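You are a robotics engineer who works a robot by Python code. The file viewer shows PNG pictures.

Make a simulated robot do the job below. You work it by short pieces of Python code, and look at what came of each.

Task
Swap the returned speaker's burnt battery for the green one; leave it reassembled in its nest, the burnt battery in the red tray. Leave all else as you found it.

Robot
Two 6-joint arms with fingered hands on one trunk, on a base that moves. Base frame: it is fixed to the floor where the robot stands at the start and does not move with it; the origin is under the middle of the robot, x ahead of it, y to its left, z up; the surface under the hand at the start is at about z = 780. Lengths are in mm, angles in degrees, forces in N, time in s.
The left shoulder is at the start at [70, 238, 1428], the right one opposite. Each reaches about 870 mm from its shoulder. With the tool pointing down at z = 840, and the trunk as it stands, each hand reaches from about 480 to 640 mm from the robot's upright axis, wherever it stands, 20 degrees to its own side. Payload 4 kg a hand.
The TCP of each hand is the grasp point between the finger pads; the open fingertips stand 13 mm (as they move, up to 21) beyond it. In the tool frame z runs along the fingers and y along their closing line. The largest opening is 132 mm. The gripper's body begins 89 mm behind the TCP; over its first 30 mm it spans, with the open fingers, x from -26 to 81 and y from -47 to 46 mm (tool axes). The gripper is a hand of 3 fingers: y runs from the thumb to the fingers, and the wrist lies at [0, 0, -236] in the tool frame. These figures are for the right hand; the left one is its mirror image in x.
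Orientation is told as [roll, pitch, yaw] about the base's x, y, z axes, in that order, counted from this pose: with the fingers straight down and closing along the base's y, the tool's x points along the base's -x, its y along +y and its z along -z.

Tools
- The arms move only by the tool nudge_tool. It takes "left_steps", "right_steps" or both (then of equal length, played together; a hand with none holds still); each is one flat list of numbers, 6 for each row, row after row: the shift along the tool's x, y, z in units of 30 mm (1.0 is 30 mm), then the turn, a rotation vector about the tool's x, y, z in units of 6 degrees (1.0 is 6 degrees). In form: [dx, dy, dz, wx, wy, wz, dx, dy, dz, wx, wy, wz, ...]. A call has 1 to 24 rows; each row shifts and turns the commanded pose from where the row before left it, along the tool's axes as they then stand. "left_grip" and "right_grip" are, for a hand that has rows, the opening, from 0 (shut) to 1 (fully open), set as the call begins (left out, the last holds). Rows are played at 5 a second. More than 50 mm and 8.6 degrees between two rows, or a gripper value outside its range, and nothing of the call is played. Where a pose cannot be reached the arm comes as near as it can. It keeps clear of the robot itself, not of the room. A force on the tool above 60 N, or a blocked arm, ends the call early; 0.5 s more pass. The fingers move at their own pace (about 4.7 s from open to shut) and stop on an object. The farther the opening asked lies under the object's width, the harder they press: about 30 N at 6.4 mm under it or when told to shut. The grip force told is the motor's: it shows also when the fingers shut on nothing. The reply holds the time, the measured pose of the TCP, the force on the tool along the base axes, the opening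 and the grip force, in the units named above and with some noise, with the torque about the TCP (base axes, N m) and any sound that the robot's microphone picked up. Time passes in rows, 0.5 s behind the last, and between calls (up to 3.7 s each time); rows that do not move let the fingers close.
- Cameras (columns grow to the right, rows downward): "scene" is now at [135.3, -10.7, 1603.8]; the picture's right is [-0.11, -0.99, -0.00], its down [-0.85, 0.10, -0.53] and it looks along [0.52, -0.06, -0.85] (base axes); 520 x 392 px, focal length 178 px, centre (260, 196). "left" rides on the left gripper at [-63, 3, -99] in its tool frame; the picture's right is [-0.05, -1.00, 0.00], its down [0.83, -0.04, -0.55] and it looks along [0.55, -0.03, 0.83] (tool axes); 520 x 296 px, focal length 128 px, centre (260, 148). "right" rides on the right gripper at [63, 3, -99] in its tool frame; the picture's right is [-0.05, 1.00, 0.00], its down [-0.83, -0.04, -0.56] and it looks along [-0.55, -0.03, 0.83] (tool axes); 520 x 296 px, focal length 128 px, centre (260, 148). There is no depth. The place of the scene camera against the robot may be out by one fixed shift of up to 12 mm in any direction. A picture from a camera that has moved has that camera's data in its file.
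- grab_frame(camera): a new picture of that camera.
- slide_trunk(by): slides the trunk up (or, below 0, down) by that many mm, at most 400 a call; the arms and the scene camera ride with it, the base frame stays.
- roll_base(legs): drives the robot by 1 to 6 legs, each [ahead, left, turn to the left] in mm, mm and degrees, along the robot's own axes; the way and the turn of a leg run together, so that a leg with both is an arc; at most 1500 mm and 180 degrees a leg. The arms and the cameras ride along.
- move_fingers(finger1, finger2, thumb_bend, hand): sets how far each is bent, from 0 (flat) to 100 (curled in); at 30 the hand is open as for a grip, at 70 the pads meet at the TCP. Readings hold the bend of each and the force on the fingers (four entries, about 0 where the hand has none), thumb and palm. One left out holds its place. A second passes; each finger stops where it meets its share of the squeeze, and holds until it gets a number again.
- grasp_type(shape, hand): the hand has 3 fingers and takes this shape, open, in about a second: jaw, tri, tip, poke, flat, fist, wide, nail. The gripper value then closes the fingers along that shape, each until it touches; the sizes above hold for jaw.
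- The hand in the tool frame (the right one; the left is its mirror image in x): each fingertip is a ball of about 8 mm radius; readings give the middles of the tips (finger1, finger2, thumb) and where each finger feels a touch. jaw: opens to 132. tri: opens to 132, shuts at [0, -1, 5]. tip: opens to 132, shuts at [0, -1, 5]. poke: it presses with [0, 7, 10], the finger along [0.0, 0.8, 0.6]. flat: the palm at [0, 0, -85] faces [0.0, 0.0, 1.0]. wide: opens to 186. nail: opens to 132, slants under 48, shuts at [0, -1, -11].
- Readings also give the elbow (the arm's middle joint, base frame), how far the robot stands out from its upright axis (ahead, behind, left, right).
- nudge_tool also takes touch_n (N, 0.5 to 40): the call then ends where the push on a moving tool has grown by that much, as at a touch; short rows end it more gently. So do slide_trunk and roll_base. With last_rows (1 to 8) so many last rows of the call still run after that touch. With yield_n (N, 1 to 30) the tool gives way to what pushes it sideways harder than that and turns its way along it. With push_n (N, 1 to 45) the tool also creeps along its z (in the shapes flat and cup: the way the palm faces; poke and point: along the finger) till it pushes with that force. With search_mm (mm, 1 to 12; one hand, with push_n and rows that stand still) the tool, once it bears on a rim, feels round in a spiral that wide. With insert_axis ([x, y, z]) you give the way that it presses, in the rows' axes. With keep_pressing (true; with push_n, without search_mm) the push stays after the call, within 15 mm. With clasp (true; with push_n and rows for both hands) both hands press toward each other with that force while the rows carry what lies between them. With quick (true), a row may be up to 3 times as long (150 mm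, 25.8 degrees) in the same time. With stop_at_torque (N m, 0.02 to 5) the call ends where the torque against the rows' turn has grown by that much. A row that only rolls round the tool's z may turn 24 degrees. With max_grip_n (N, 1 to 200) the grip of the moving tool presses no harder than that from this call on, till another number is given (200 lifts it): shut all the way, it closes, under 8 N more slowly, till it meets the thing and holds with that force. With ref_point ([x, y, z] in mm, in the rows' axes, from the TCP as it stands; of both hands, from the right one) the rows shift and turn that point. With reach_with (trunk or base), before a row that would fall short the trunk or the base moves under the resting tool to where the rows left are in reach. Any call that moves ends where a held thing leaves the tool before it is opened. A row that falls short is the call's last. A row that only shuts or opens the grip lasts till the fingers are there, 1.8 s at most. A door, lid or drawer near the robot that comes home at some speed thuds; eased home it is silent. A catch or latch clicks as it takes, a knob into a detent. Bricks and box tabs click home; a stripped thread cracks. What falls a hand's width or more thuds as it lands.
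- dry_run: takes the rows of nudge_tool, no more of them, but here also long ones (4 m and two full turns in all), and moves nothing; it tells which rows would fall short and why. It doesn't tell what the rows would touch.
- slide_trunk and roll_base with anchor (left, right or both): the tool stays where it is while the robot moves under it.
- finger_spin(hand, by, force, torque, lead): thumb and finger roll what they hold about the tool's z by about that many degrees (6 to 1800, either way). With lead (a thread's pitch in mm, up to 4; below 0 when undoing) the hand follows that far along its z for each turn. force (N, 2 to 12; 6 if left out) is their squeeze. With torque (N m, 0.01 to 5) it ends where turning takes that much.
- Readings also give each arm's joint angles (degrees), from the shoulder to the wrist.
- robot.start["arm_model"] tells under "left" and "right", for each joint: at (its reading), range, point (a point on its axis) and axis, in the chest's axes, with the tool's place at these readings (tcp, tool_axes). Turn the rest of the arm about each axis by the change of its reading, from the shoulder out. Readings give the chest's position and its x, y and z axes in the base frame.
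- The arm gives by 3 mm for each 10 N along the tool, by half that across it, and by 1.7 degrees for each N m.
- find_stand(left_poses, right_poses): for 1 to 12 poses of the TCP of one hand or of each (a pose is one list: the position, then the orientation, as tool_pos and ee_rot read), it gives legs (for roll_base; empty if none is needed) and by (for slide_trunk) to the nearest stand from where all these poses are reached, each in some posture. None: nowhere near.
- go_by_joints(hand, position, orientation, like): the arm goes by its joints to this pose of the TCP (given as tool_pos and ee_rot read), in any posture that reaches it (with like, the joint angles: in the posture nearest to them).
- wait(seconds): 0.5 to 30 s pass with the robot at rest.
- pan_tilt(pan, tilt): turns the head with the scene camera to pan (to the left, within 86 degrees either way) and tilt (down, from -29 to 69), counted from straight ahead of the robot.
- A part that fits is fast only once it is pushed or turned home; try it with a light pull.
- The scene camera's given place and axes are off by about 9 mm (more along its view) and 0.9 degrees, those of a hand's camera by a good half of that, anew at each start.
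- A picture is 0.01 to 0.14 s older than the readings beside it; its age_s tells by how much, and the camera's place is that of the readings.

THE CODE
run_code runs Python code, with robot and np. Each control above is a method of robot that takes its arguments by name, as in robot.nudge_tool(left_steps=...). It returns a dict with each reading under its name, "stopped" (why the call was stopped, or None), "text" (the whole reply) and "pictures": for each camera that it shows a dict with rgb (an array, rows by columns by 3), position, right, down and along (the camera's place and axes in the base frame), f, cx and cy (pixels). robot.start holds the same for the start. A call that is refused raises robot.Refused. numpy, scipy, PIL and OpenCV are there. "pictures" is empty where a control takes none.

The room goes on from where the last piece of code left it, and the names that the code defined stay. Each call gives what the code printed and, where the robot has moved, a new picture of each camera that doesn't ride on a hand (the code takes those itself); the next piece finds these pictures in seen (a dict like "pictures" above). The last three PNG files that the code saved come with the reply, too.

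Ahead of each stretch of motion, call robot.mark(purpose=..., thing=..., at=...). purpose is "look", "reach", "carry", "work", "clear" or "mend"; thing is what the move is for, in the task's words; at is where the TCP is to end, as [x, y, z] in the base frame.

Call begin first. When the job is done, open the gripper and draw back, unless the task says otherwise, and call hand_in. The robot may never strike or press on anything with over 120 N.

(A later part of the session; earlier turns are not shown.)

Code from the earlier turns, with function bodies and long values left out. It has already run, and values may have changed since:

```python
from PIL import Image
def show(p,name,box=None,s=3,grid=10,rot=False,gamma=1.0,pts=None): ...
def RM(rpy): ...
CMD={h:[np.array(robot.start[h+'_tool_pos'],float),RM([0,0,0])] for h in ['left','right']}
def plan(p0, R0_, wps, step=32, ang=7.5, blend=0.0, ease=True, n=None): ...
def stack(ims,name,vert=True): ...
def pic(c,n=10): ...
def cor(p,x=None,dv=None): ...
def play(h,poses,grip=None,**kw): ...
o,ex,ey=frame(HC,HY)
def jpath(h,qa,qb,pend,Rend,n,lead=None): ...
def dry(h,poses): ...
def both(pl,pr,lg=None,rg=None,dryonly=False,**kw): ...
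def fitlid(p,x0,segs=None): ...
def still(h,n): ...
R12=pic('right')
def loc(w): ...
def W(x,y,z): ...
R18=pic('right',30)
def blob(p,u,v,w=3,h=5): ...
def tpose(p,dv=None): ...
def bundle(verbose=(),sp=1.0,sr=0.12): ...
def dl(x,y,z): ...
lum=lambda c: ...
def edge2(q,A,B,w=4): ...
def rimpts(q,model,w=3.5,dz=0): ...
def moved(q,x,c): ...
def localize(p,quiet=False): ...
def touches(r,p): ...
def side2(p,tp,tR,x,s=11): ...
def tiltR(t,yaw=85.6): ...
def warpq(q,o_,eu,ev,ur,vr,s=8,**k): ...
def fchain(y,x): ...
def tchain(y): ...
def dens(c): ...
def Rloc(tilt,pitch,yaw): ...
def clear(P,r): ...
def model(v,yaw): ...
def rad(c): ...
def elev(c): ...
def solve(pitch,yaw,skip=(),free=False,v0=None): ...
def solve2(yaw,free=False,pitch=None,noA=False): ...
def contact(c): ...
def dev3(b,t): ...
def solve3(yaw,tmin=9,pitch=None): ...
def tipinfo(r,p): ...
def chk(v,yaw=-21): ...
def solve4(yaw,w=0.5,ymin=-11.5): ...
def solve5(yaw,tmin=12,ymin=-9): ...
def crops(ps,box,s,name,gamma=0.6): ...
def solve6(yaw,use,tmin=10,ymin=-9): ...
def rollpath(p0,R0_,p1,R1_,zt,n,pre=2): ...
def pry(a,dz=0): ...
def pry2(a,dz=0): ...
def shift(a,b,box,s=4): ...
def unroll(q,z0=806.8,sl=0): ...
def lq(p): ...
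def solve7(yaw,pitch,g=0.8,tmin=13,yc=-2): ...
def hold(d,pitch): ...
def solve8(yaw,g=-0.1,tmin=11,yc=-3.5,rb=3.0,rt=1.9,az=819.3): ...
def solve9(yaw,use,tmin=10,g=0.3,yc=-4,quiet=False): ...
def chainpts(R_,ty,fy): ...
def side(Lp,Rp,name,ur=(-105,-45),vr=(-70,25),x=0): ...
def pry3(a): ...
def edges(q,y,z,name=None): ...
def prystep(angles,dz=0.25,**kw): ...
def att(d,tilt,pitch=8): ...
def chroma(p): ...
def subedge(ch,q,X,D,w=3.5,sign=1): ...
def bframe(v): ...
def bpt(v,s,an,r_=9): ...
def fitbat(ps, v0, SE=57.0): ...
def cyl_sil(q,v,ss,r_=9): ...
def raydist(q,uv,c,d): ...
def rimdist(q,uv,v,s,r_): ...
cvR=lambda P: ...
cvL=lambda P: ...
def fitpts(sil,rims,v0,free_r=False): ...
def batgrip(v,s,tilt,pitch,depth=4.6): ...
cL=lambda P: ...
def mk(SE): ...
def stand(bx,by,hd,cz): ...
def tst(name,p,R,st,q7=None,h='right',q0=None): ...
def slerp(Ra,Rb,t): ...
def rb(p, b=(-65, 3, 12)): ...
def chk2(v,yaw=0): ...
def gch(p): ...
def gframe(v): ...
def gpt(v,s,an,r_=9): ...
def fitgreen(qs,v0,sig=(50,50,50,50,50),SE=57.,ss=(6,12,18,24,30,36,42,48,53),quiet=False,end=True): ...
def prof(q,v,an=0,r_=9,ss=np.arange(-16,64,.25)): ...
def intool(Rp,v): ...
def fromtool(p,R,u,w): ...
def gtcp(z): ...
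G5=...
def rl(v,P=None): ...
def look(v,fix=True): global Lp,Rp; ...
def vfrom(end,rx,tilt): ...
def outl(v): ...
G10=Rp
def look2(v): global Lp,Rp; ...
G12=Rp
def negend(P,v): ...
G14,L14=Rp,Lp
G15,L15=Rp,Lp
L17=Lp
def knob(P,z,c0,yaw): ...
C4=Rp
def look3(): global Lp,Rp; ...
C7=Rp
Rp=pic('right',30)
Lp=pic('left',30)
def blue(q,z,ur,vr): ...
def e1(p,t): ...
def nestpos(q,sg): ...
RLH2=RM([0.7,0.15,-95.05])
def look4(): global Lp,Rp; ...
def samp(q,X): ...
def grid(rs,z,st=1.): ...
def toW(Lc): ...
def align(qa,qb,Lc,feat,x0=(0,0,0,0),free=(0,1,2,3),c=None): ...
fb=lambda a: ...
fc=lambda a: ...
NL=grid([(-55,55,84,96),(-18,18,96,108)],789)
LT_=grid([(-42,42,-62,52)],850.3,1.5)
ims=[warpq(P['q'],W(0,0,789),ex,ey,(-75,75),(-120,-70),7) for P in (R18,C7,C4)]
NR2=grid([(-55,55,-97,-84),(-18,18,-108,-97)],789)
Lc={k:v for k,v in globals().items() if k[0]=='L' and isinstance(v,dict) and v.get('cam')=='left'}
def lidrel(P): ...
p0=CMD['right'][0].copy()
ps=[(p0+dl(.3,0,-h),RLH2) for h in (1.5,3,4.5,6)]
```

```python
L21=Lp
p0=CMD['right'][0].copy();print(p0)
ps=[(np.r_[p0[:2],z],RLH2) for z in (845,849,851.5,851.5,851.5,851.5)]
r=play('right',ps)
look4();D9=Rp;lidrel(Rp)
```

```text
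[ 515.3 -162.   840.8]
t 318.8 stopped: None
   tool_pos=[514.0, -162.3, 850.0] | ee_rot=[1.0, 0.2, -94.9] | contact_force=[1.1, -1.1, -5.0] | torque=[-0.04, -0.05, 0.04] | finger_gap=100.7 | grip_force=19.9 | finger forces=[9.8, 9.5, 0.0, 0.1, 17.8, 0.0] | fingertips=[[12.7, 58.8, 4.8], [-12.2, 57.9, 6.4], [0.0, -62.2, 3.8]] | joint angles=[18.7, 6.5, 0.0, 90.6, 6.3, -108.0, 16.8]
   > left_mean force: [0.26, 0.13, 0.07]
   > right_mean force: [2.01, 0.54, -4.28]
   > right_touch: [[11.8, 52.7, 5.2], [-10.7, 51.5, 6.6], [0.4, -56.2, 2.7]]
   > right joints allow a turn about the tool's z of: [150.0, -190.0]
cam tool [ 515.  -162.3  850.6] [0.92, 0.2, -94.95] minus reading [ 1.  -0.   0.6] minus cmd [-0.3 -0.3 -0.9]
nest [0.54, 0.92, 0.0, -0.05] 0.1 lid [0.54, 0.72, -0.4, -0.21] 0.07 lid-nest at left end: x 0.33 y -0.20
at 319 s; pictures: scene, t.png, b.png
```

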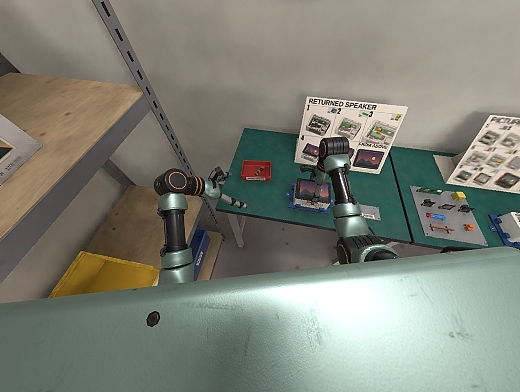

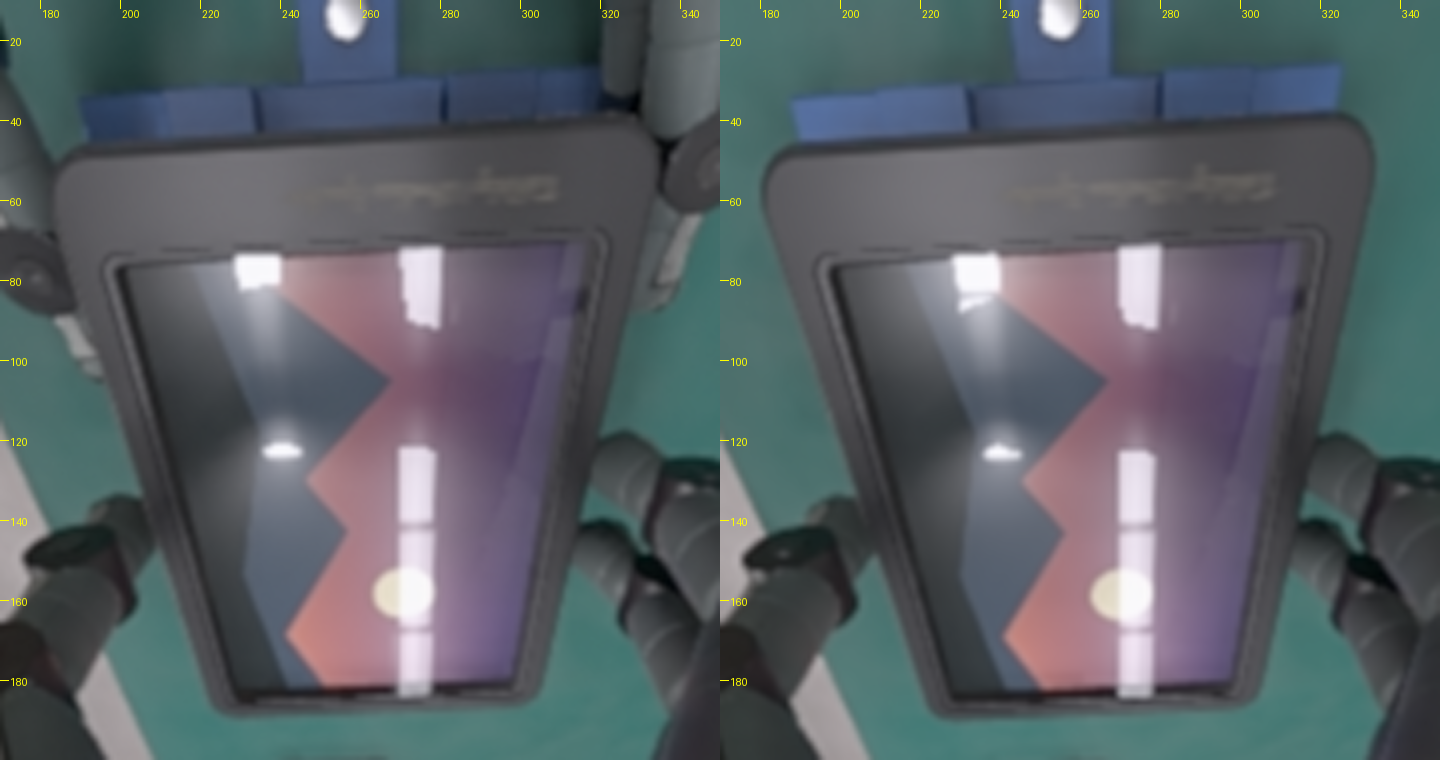

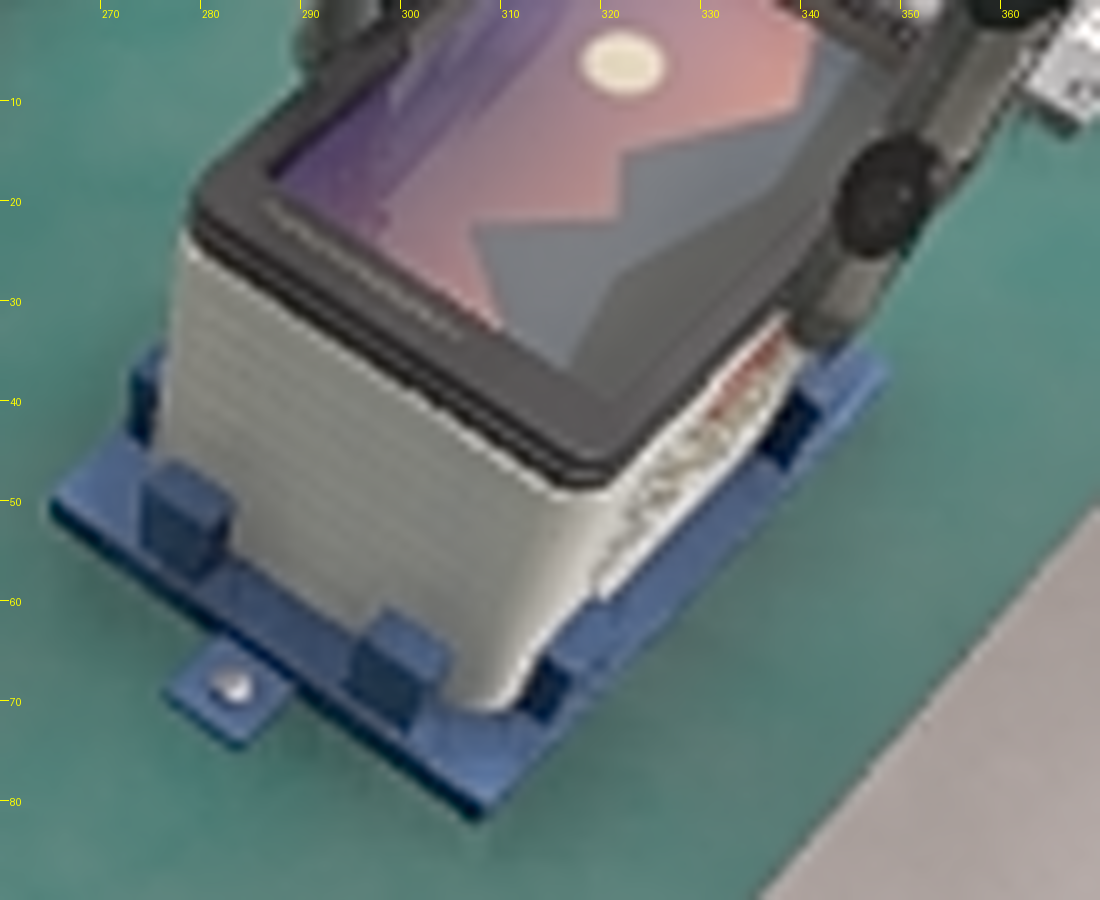

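```python
p0=CMD['right'][0].copy()
r=play('right',[(np.r_[p0[0]+.5,p0[1],848.3],RLH2)])
pe=np.array([420,-250,940.]);robot.mark(purpose='clear',thing='returned speaker',at=pe.tolist())
p0=CMD['right'][0].copy();RE_=RM([20,0,-90])
pre=[(p0+[0,0,.05*k],RLH2) for k in (1,2,3,4)]
ps=pre+plan(pre[-1][0],RLH2,[(p0+[0,0,32],slerp(RLH2,RE_,.1)),(p0+[-25,-22,62],slerp(RLH2,RE_,.45)),(pe,RE_)],step=24,blend=.5)
assert dry('right',ps)
r=play('right',ps,grip=1.0)
Rp=pic('right',25);Lp=pic('left',25);S=pic('scene',25)
show(cor(Lp),'b.png',(140,0,400,140),s=5,grid=0,gamma=.85);show(Rp,'c.png',s=2.5,grid=0,gamma=.85);show(S,'a.png',(210,80,520,270),s=4,grid=0)
```

```text
t 319.4 stopped: None
   tool_pos=[514.1, -162.2, 849.5] | ee_rot=[1.1, 0.2, -94.9] | contact_force=[1.1, -0.1, -0.2] | torque=[-0.01, -0.02, 0.04] | finger_gap=100.7 | grip_force=20.1 | finger forces=[9.5, 9.4, 0.0, 0.0, 18.2, 0.0] | fingertips=[[12.7, 58.8, 4.8], [-12.2, 57.9, 6.4], [0.0, -62.2, 3.8]] | joint angles=[18.8, 6.5, 0.0, 90.2, 6.4, -107.7, 16.8]
   > right_touch: [[11.9, 51.6, 4.7], [-11.9, 52.0, 6.5], [0.0, -56.8, 3.2]]
   > right joints allow a turn about the tool's z of: [150.0, -190.0]
13 rows; max 22.2 mm 3.5 deg; every row is in reach
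right fingertips at the last pose, as now bent (base frame): [[474.0, -238.0, 955.0], [474.0, -262.0, 954.0], [361.0, -250.0, 914.0]]
t 323.5 stopped: None
   tool_pos=[418.8, -249.9, 940.9] | ee_rot=[20.2, 0.0, -90.1] | contact_force=[0.2, -0.3, -0.8] | torque=[0.0, 0.01, -0.02] | finger_gap=131.9 | grip_force=0.2 | finger forces=[0.1, 0.0, 0.0, 0.0, 0.1, 0.0] | fingertips=[[12.3, 74.7, 4.7], [-12.1, 74.8, 4.1], [-0.2, -76.2, 4.4]] | joint angles=[-12.4, 46.5, 0.0, 134.1, 34.2, -93.3, 41.5]
   > right joints allow a turn about the tool's z of: [130.0, -210.0]
cam tool [ 418.2 -250.5  940.6] [20.06, -0.07, -90.08] minus reading [-0.6 -0.6 -0.3] minus cmd [-1.8 -0.5  0.6]
at 323 s; pictures: scene, b.png, c.png, a.png
```

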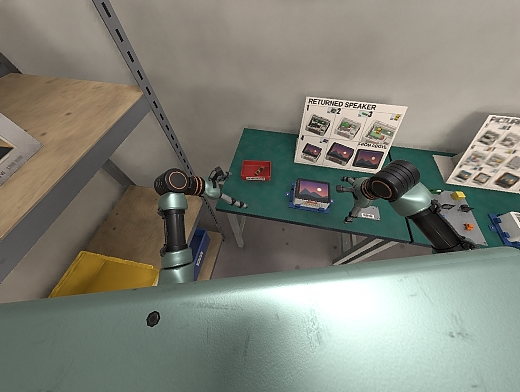

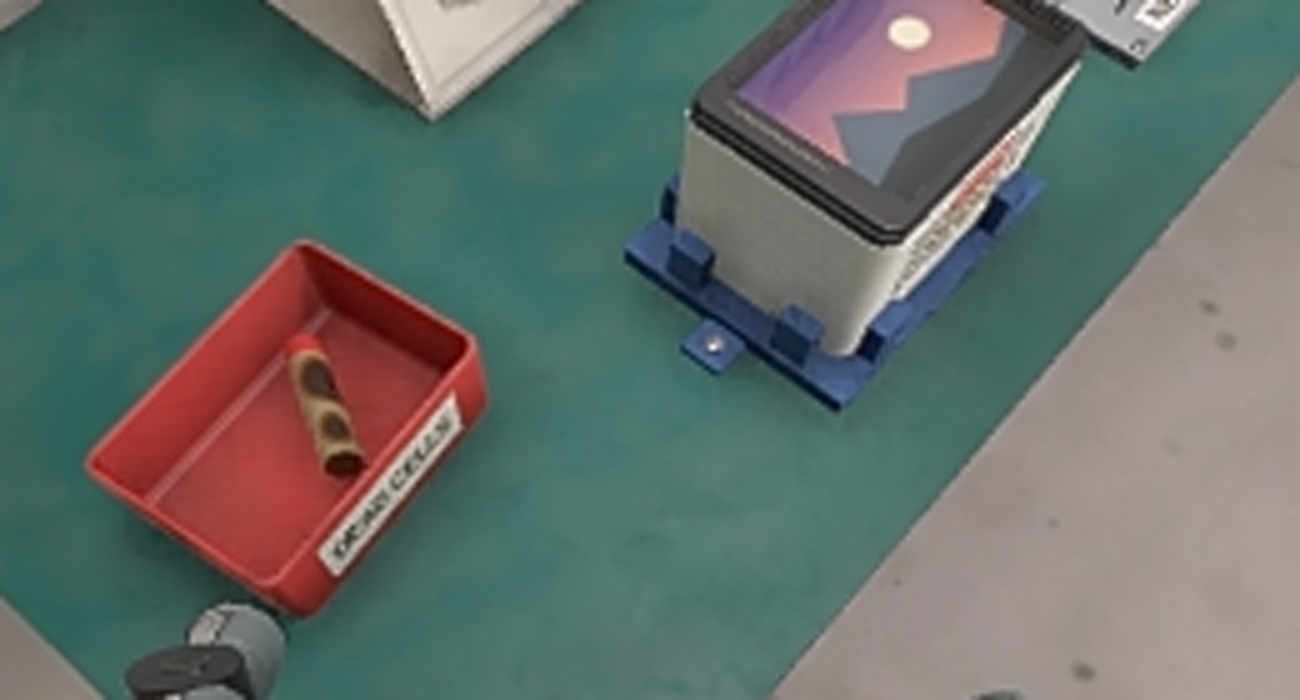

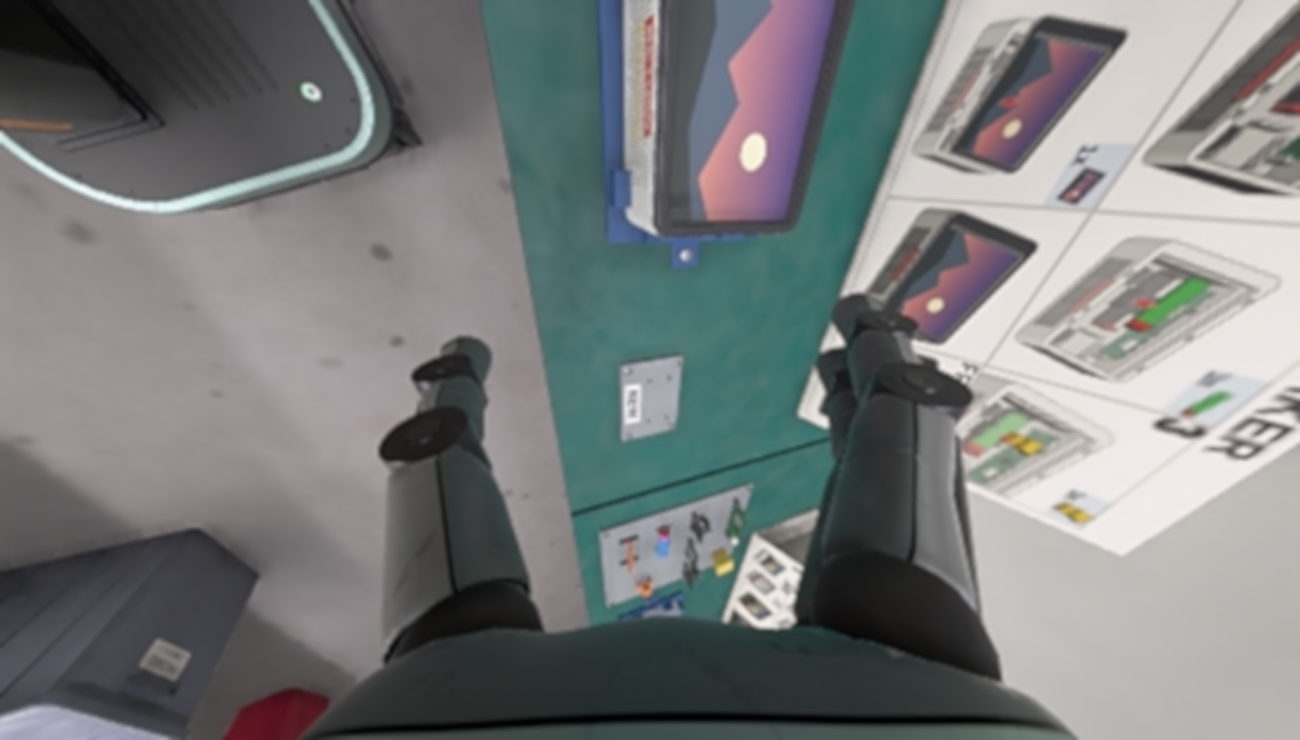

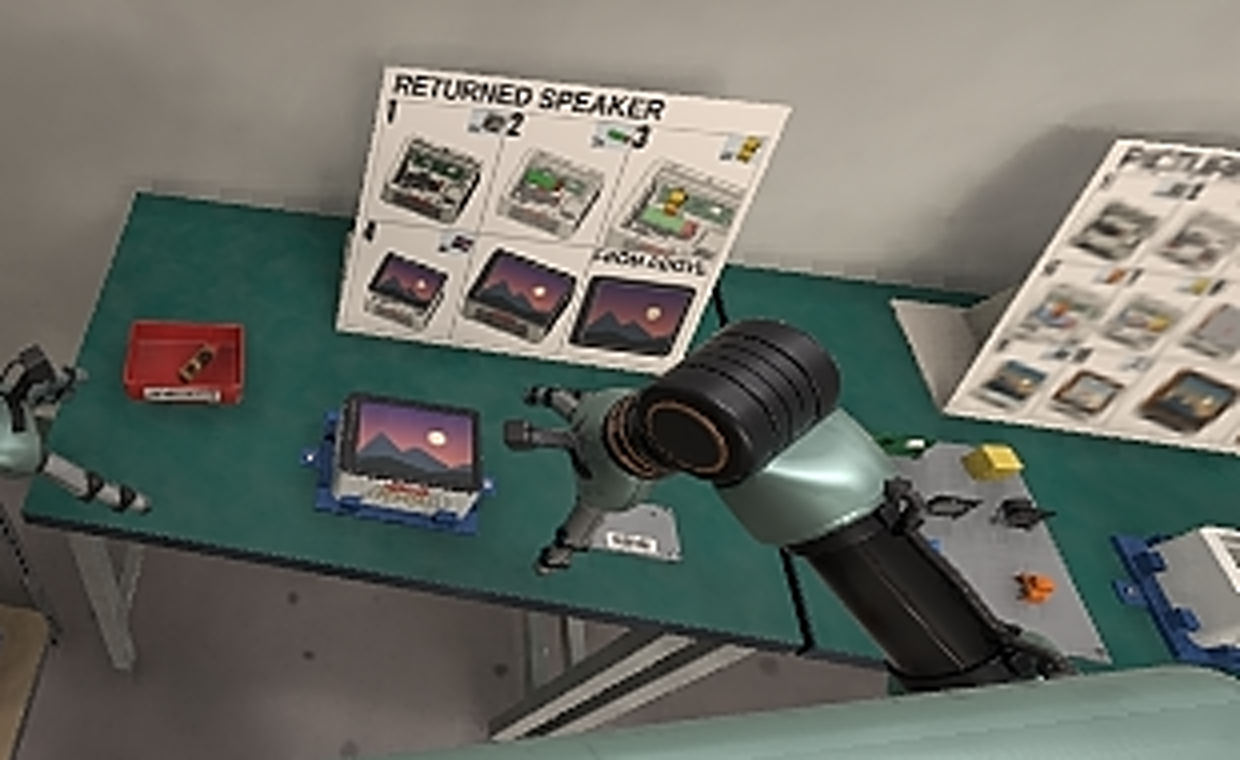

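Request:
hand_in()

```text
Handed in.
```

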